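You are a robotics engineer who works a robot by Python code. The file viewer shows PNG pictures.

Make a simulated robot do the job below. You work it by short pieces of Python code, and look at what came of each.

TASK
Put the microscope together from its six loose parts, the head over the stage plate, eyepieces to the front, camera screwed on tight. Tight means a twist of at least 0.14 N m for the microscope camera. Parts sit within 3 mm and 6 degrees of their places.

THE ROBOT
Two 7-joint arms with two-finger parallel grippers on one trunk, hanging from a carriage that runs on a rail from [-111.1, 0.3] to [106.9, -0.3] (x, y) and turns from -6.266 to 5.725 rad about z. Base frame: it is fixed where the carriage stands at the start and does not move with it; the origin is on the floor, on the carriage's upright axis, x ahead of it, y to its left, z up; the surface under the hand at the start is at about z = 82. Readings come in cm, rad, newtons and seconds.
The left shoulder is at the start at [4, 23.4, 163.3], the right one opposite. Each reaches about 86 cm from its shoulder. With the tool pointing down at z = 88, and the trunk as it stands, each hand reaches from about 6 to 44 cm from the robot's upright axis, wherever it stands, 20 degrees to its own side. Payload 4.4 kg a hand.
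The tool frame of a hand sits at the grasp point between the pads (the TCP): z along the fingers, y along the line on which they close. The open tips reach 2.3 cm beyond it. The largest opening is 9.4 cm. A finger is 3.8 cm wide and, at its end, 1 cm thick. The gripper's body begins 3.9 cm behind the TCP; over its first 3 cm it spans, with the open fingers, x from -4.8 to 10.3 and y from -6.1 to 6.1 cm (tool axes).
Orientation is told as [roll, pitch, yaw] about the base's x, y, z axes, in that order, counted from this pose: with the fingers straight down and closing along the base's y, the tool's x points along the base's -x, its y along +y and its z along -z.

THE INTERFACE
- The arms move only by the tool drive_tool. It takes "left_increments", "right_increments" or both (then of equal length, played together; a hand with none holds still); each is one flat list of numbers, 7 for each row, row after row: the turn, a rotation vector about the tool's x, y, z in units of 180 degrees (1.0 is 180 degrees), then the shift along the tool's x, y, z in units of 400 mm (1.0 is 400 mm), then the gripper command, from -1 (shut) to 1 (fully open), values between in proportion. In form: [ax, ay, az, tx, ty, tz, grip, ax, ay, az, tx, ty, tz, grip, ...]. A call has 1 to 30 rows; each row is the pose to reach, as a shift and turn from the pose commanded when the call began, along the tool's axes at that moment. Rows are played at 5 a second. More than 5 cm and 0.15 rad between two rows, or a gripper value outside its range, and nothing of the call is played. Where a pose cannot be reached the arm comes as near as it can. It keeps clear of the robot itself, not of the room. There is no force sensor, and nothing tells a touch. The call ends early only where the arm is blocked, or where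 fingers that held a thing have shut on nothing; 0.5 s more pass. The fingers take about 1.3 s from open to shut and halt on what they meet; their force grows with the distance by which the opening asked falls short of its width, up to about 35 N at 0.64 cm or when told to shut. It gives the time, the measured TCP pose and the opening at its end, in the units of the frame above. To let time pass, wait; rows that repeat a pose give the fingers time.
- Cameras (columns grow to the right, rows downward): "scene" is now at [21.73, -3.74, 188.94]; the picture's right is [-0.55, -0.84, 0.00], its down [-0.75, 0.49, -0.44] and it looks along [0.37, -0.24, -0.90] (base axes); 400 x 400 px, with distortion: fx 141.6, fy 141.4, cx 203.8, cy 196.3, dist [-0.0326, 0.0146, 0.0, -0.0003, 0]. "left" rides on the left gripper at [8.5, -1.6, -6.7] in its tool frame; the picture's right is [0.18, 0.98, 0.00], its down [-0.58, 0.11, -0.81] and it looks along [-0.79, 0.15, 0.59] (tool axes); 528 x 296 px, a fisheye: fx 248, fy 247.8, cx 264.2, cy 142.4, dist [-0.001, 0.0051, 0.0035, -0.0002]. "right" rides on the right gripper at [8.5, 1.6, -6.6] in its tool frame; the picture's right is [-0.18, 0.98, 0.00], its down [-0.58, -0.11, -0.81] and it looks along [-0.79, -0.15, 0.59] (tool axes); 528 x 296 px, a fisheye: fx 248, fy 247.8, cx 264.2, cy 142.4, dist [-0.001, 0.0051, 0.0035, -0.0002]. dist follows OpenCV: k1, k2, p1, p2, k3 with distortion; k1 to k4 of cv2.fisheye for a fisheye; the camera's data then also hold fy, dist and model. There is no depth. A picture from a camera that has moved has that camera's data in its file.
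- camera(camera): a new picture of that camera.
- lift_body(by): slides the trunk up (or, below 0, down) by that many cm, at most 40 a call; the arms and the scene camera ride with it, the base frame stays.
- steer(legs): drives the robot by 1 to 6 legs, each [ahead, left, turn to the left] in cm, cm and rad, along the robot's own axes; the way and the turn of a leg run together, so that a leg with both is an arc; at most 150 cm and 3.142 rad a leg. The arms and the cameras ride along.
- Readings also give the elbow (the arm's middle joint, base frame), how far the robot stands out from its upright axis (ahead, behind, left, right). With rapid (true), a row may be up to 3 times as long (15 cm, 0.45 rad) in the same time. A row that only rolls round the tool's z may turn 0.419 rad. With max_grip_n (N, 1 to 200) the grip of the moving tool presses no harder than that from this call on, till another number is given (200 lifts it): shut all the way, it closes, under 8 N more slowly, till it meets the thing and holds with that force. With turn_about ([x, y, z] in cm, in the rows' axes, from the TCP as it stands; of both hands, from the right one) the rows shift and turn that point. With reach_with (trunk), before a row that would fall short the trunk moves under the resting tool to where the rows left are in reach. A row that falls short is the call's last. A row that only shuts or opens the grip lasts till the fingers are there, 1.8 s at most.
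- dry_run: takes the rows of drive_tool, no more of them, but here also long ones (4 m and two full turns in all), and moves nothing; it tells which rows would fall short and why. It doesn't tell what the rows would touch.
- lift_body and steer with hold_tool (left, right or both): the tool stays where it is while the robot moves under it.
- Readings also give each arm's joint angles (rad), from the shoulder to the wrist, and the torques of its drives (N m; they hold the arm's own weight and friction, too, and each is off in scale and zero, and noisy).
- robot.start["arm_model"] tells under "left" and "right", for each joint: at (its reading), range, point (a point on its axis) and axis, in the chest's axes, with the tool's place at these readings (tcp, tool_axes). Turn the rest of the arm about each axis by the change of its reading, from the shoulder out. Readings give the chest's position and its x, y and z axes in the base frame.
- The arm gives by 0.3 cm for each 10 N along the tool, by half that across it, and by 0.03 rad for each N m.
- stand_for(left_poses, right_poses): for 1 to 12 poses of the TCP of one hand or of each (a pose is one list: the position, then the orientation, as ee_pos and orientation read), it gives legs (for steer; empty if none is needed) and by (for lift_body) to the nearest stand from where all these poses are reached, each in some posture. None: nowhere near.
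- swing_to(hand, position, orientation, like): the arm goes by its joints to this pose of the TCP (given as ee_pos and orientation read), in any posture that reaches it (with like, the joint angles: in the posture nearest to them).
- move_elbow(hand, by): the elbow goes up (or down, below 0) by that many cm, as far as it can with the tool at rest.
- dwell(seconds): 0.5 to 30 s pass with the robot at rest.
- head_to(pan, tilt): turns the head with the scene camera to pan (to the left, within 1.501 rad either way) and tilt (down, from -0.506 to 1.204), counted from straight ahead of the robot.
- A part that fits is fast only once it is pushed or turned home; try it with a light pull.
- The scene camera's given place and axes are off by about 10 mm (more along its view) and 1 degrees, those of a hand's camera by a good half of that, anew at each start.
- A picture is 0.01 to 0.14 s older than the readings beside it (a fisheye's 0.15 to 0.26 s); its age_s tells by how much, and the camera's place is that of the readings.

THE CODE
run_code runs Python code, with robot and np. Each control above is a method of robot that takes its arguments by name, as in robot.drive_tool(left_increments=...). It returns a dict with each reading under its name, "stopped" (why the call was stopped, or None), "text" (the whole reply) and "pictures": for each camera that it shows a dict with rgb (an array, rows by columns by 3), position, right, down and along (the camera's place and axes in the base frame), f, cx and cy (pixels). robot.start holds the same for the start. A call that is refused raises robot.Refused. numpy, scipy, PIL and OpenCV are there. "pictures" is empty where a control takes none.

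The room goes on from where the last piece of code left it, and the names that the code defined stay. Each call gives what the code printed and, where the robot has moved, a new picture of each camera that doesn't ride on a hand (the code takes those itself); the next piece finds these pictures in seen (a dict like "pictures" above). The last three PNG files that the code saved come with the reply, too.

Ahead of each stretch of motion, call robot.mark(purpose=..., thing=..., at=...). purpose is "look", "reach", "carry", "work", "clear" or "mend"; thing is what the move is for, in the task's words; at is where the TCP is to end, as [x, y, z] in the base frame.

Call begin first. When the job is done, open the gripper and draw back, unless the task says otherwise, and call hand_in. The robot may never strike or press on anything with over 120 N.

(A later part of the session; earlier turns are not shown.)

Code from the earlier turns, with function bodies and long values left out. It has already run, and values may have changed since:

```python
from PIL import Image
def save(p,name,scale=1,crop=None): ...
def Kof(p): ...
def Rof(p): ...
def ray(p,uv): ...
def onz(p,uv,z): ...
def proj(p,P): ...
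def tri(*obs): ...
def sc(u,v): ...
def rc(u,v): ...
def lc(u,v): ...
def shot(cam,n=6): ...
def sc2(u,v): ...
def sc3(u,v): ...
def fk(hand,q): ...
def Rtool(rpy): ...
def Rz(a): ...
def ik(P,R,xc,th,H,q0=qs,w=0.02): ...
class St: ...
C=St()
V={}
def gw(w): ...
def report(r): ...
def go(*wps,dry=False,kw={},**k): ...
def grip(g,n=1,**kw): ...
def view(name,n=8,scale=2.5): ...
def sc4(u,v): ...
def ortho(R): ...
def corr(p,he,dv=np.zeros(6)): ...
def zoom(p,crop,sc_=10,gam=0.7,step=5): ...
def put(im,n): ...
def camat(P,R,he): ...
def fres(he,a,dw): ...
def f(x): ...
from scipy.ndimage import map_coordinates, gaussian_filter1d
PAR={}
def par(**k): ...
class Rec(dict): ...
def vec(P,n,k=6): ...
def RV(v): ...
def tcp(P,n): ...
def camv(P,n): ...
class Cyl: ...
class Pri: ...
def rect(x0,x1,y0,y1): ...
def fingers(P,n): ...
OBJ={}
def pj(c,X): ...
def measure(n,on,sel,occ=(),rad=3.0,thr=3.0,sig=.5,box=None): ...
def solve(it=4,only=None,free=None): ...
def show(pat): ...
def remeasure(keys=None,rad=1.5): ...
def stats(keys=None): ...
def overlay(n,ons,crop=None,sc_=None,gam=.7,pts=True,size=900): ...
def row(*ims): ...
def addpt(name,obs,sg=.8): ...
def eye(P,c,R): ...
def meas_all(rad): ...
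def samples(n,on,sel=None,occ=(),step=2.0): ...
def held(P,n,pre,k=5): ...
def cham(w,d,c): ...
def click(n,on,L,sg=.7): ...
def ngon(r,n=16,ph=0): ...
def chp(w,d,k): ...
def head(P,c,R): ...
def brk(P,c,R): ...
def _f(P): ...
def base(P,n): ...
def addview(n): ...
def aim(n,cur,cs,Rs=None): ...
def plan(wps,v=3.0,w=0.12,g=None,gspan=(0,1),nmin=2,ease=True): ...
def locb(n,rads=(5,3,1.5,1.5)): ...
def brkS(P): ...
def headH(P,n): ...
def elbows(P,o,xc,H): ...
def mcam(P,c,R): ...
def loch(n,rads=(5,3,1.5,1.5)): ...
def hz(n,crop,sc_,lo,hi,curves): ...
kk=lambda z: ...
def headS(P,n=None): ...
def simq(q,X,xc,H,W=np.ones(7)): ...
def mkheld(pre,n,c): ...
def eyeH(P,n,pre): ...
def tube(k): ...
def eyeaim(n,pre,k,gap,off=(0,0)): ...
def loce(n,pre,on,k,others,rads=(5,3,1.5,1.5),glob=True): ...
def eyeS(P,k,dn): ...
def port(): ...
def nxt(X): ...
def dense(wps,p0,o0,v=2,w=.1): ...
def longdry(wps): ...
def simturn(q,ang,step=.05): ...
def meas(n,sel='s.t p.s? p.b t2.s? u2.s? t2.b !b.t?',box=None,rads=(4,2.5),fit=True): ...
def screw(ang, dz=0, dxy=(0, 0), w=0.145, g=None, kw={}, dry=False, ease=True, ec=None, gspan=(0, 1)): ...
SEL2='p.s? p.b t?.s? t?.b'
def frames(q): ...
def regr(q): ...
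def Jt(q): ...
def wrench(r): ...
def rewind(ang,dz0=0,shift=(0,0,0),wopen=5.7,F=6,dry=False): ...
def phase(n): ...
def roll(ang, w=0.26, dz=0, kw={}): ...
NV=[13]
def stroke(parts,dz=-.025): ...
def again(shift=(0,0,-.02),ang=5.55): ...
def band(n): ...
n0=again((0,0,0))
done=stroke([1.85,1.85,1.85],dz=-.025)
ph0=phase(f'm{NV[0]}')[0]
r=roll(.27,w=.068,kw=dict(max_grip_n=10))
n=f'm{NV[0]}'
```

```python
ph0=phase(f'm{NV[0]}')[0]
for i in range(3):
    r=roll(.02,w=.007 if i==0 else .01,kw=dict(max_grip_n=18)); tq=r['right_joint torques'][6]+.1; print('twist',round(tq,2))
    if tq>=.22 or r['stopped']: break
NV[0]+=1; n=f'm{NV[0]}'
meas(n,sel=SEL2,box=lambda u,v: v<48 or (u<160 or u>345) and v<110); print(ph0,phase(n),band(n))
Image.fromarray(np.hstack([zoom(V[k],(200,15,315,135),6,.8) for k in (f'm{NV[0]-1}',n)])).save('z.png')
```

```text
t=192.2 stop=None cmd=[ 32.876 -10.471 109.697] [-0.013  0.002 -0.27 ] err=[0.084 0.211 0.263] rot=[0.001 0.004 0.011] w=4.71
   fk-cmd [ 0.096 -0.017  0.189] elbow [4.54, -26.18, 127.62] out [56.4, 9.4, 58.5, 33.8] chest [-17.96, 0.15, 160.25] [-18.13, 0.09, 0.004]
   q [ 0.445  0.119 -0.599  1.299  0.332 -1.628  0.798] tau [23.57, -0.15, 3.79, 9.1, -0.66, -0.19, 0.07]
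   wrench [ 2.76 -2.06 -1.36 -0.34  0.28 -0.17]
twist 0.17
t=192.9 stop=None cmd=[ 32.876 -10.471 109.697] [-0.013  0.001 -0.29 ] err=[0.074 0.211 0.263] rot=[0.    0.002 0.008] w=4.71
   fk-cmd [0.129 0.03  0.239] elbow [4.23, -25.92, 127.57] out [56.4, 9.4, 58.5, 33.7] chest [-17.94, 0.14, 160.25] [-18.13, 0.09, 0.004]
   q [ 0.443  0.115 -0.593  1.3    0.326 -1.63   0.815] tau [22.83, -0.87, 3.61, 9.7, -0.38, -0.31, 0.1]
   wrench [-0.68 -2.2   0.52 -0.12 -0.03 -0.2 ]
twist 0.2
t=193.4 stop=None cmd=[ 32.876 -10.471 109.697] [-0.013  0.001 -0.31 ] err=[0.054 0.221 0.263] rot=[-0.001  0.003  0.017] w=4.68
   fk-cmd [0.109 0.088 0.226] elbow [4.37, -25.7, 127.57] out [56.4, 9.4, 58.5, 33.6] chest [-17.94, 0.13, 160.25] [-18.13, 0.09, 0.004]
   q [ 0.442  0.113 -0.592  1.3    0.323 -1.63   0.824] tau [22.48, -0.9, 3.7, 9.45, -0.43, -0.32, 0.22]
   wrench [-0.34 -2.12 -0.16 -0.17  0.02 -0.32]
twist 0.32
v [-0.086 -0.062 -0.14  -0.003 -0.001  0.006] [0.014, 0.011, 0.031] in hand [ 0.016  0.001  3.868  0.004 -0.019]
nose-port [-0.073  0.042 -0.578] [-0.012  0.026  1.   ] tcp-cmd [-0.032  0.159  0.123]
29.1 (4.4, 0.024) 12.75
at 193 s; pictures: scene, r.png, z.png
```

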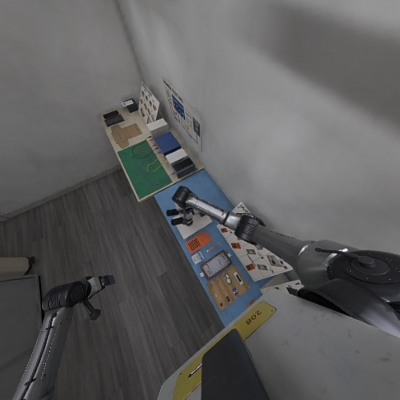

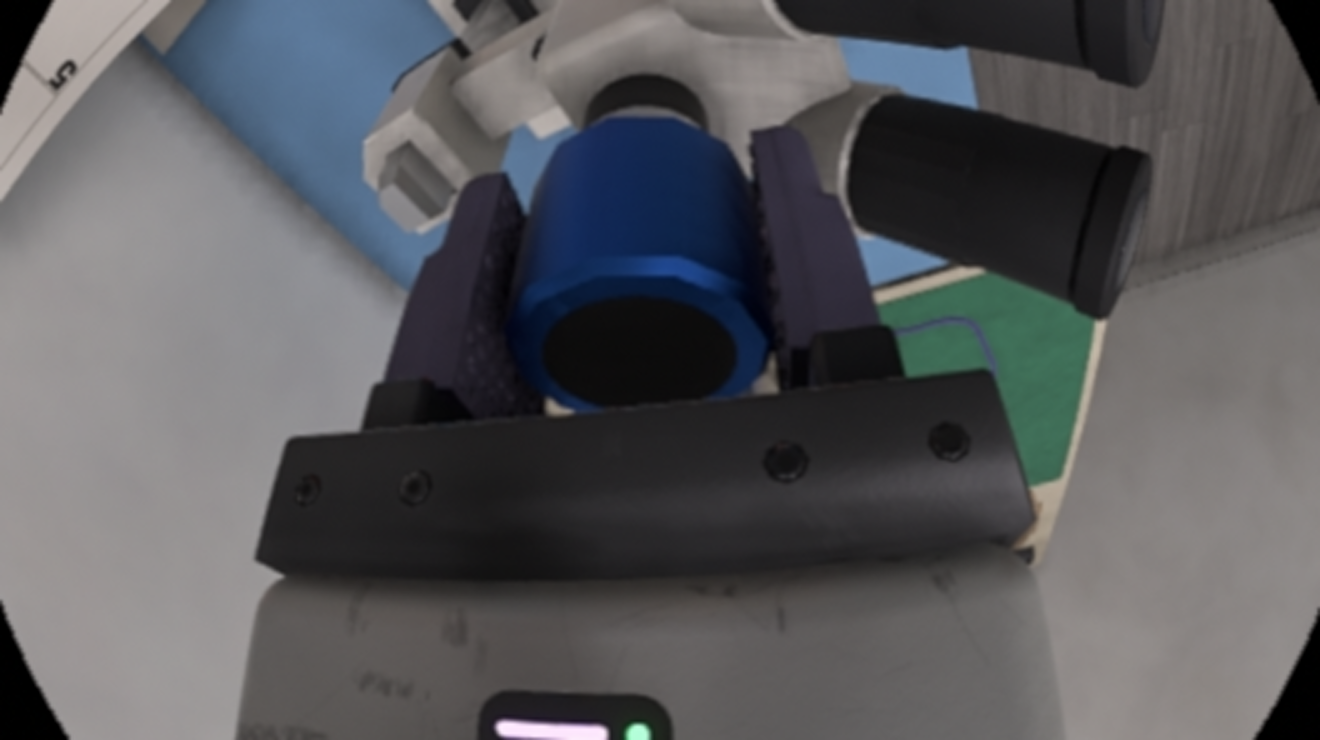

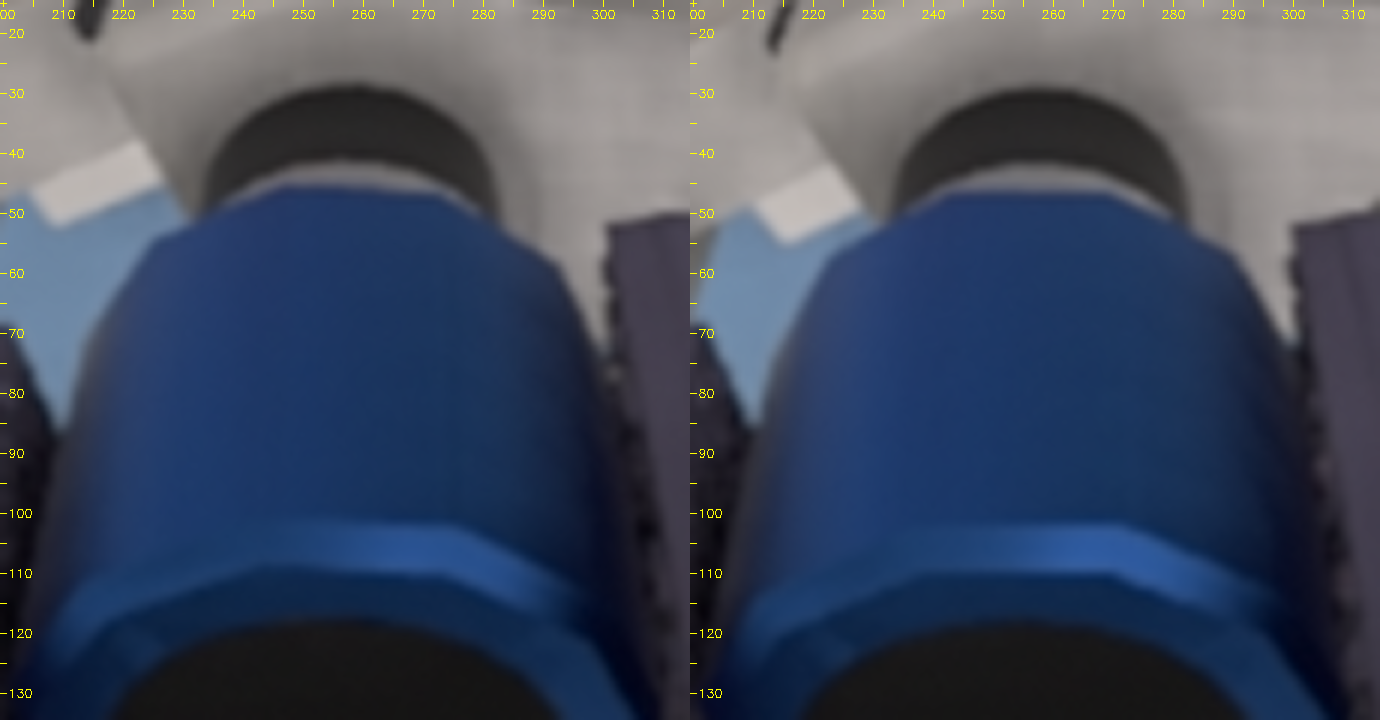

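```python
wpsE=[(C.p+[0,0,5.2],[0,0,-.31]),([28,-9.5,117.3],[0,0,-.25]),([19,-8,118],[0,0,-.1])]
rows,X=plan(wpsE,v=2.5); q2,e2=simq(C.last['right_joint angles'],X,-18,160.3); print(len(X),q2,e2[:,1].min()); print(X[:,:3].round(2))
assert e2[:,1].min()>-36 and q2[5]>-1.97
robot.mark(purpose='clear',thing='microscope camera',at=[19.,-8.,118.])
r=grip(gw(7.0),max_grip_n=200)
assert r['right_width']>6
view('f0')
go(*wpsE,v=2.5,g=1.0,gspan=(.4,.8))
view('f1');
```

```text
11 [ 0.215  0.213 -0.691  1.942  0.324 -1.958  0.889] -29.472390181762478
[[ 32.88 -10.47 110.78]
 [ 32.88 -10.47 112.86]
 [ 32.88 -10.47 114.9 ]
 [ 31.38 -10.16 116.29]
 [ 28.56  -9.61 117.2 ]
 [ 26.2   -9.18 117.54]
 [ 23.82  -8.76 117.79]
 [ 21.35  -8.36 117.95]
 [ 19.7   -8.11 118.  ]
 [ 19.05  -8.01 118.  ]
 [ 19.    -8.   118.  ]]
t=194.4 stop=None cmd=[ 32.876 -10.471 109.697] [-0.013  0.001 -0.31 ] err=[0.124 0.051 0.253] rot=[-0.002  0.001  0.002] w=6.99
   fk-cmd [ 0.066 -0.022  0.188] elbow [4.35, -25.8, 127.39] out [56.4, 9.4, 58.5, 33.6] chest [-17.95, 0.11, 160.25] [-18.13, 0.09, 0.004]
   q [ 0.44   0.112 -0.588  1.3    0.319 -1.632  0.836] tau [23.81, -2.67, 2.57, 10.11, 0.05, -0.01, -0.07]
t=197.0 stop=None cmd=[ 19.  -8. 118.] [ 0.   0.  -0.1] err=[0.21 0.12 0.24] rot=[-0.002  0.002  0.001] w=9.42
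   fk-cmd [0.184 0.017 0.243] elbow [-3.36, -29.25, 124.54] out [43.7, 9.4, 58.5, 36.7] chest [-17.95, 0.11, 160.25] [-18.13, 0.09, 0.004]
   q [ 0.222  0.216 -0.689  1.946  0.333 -1.967  0.895] tau [14.94, -2.06, 2.6, 10.0, 0.06, -0.07, -0.09]
at 197 s; pictures: scene, r.png
```

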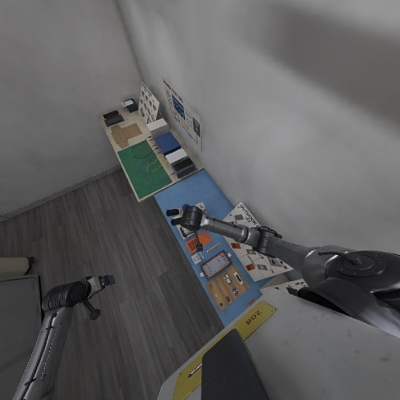

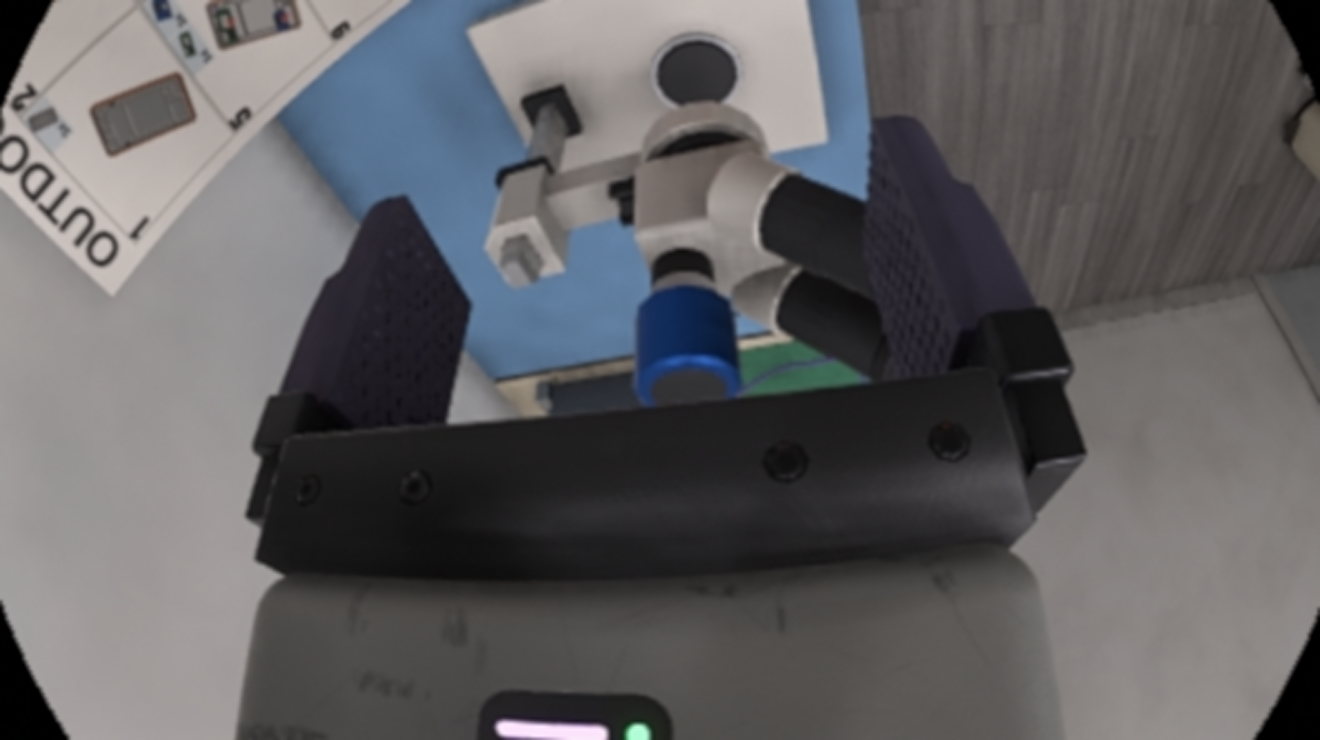

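```python
print(list(OBJ.keys()))
view('f1',n=16); addview('f1')
par(fz=(-.45,.3),fx=(0,.2),fy=(0,.2))
OBJ['mcF']=lambda P,n: mcam(P,port()[0]+port()[1]@np.array([P['fx'],P['fy'],P['fz']]),port()[1])
for rad in (4,2.5):
    measure('f1','headS','p.b p.s? t?.b t?.s?',occ=['mcF'],rad=rad,box=lambda u,v:u<340 and v<145); solve(3,only=[('f1','headS')],free='vf1_*')
    measure('f1','mcF','n.b m.b m.s? l.t',rad=rad,box=lambda u,v:v<156); solve(3,only=[('f1','mcF')],free='fx fy fz')
print(vec(PAR,'vf1_'),PAR['fx'],PAR['fy'],PAR['fz'])
Image.fromarray(overlay('f1',['headS','mcF','brkS','base'],crop=(180,0,360,170),sc_=6,pts=False)).save('o.png')
Image.fromarray(zoom(V['f1'],(180,0,360,170),7,.7)).save('z.png')
Image.fromarray(zoom(V['f0'],(120,0,480,170),4,.55)).save('r.png')
```

```text
['plate', 'base', 'e1', 'e2', 'plate2', 'plate3', 'plateH', 'plateS', 'brk', 'head', 'brkH', 'brkS', 'headH', 'mc', 'headS', 'eA', 'eAS', 'eB', 'mcH']
[-0.118 -0.097 -0.036 -0.001 -0.     0.002] 0.121169358525833 -0.027421896411127657 -0.7927278243309999
at 197 s; pictures: o.png, z.png, r.png
```

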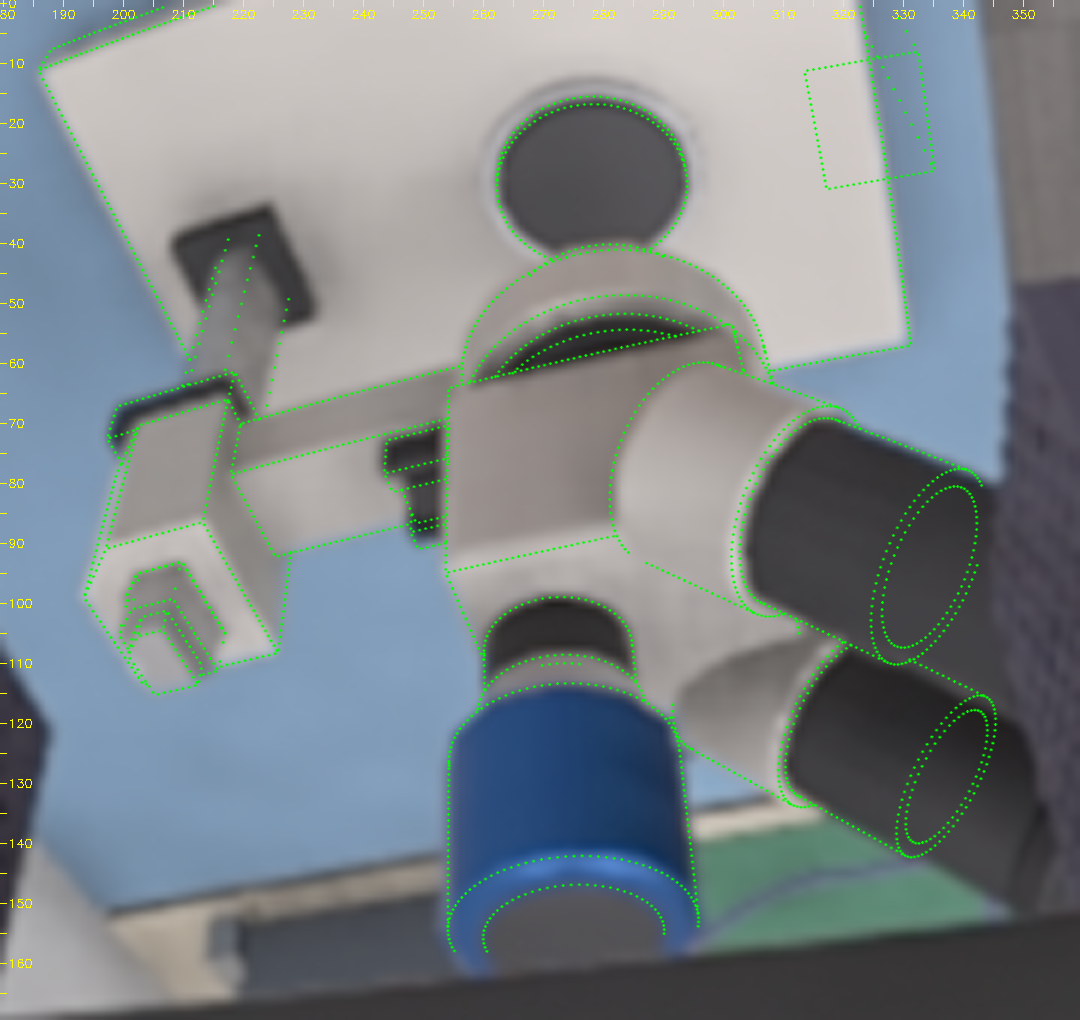

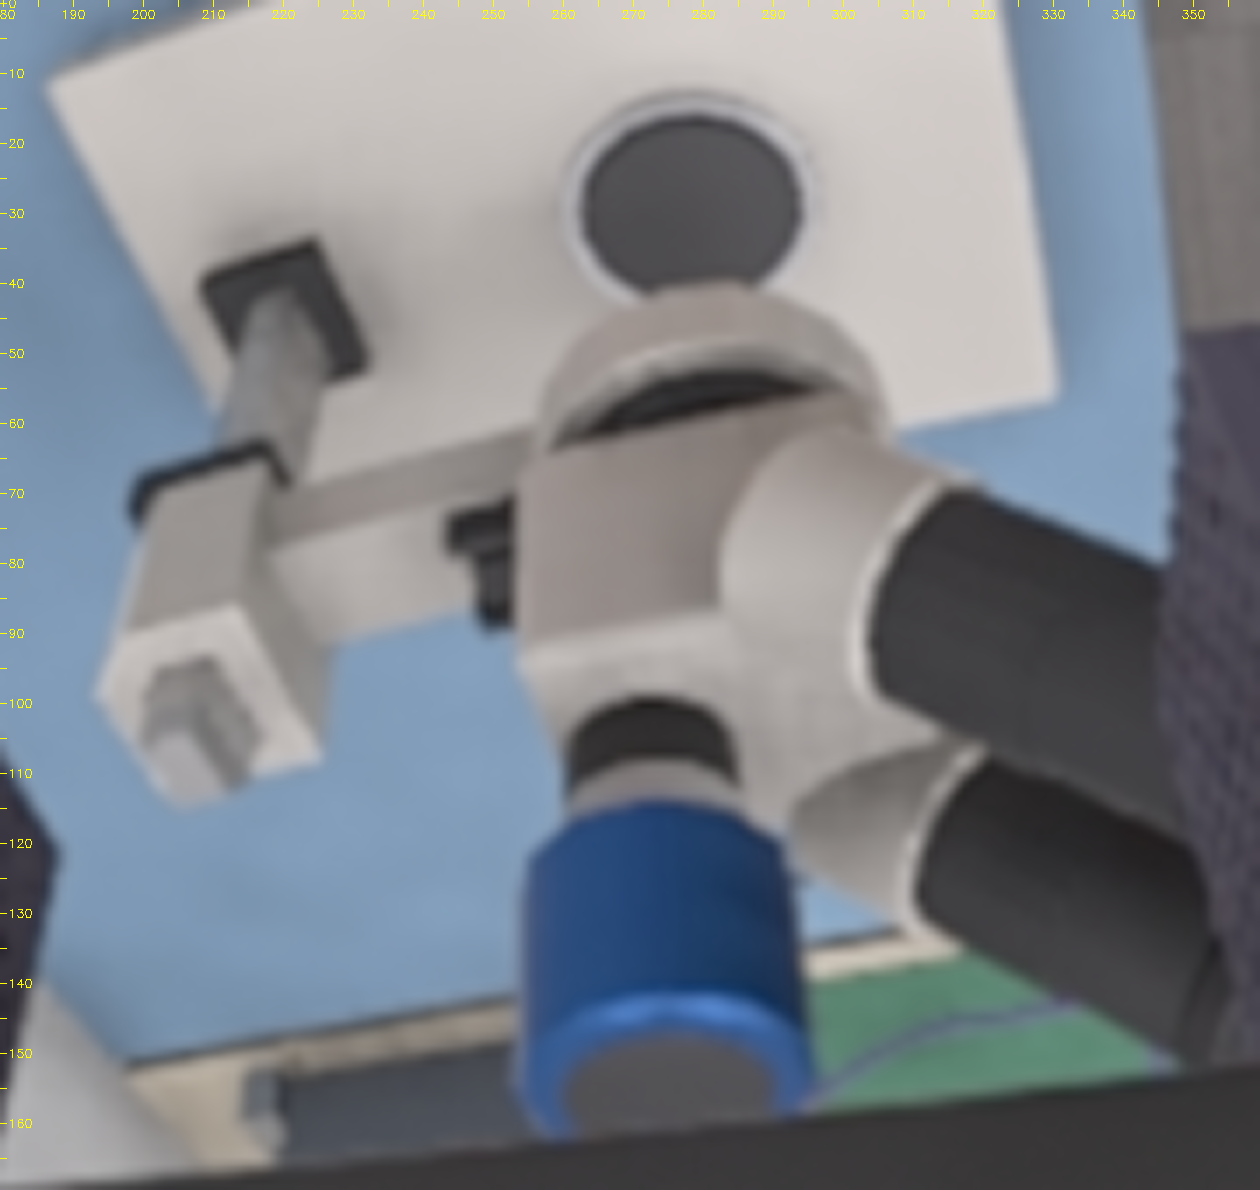

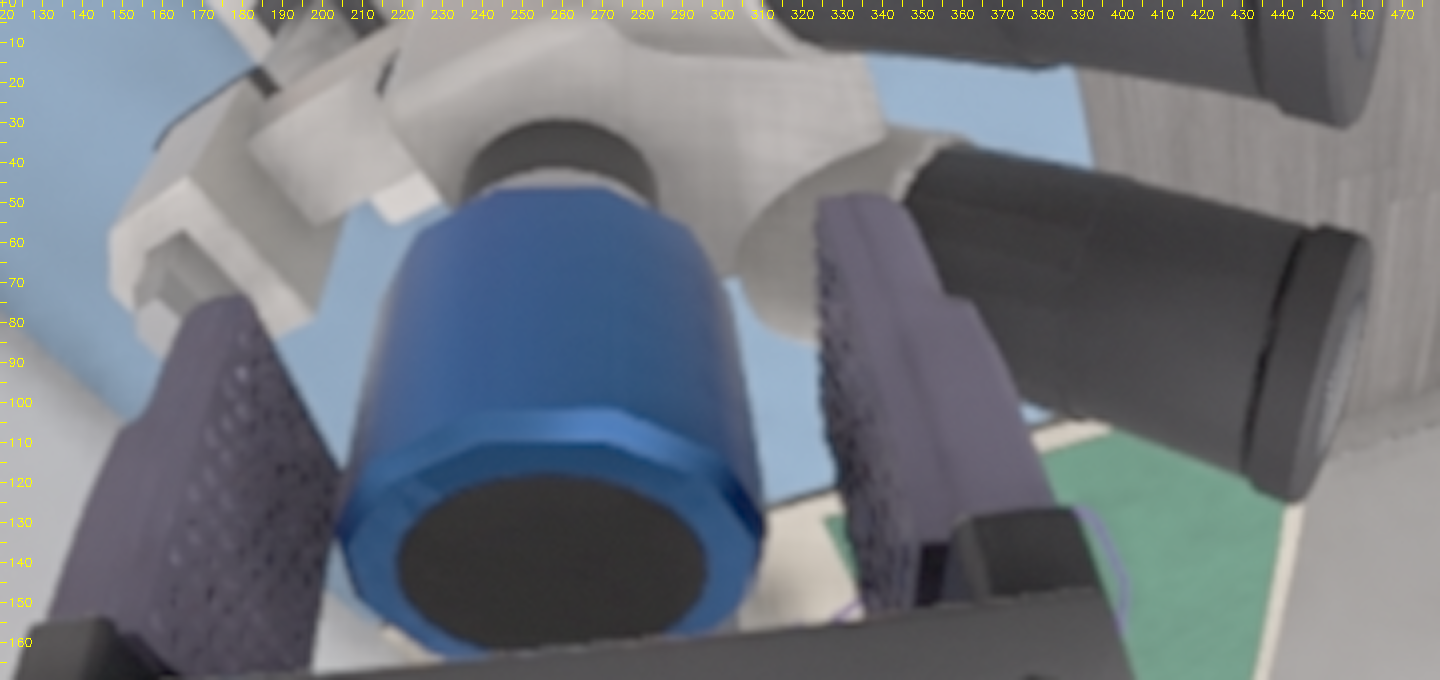

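Request:
hand_in()

```text
Handed in.
```

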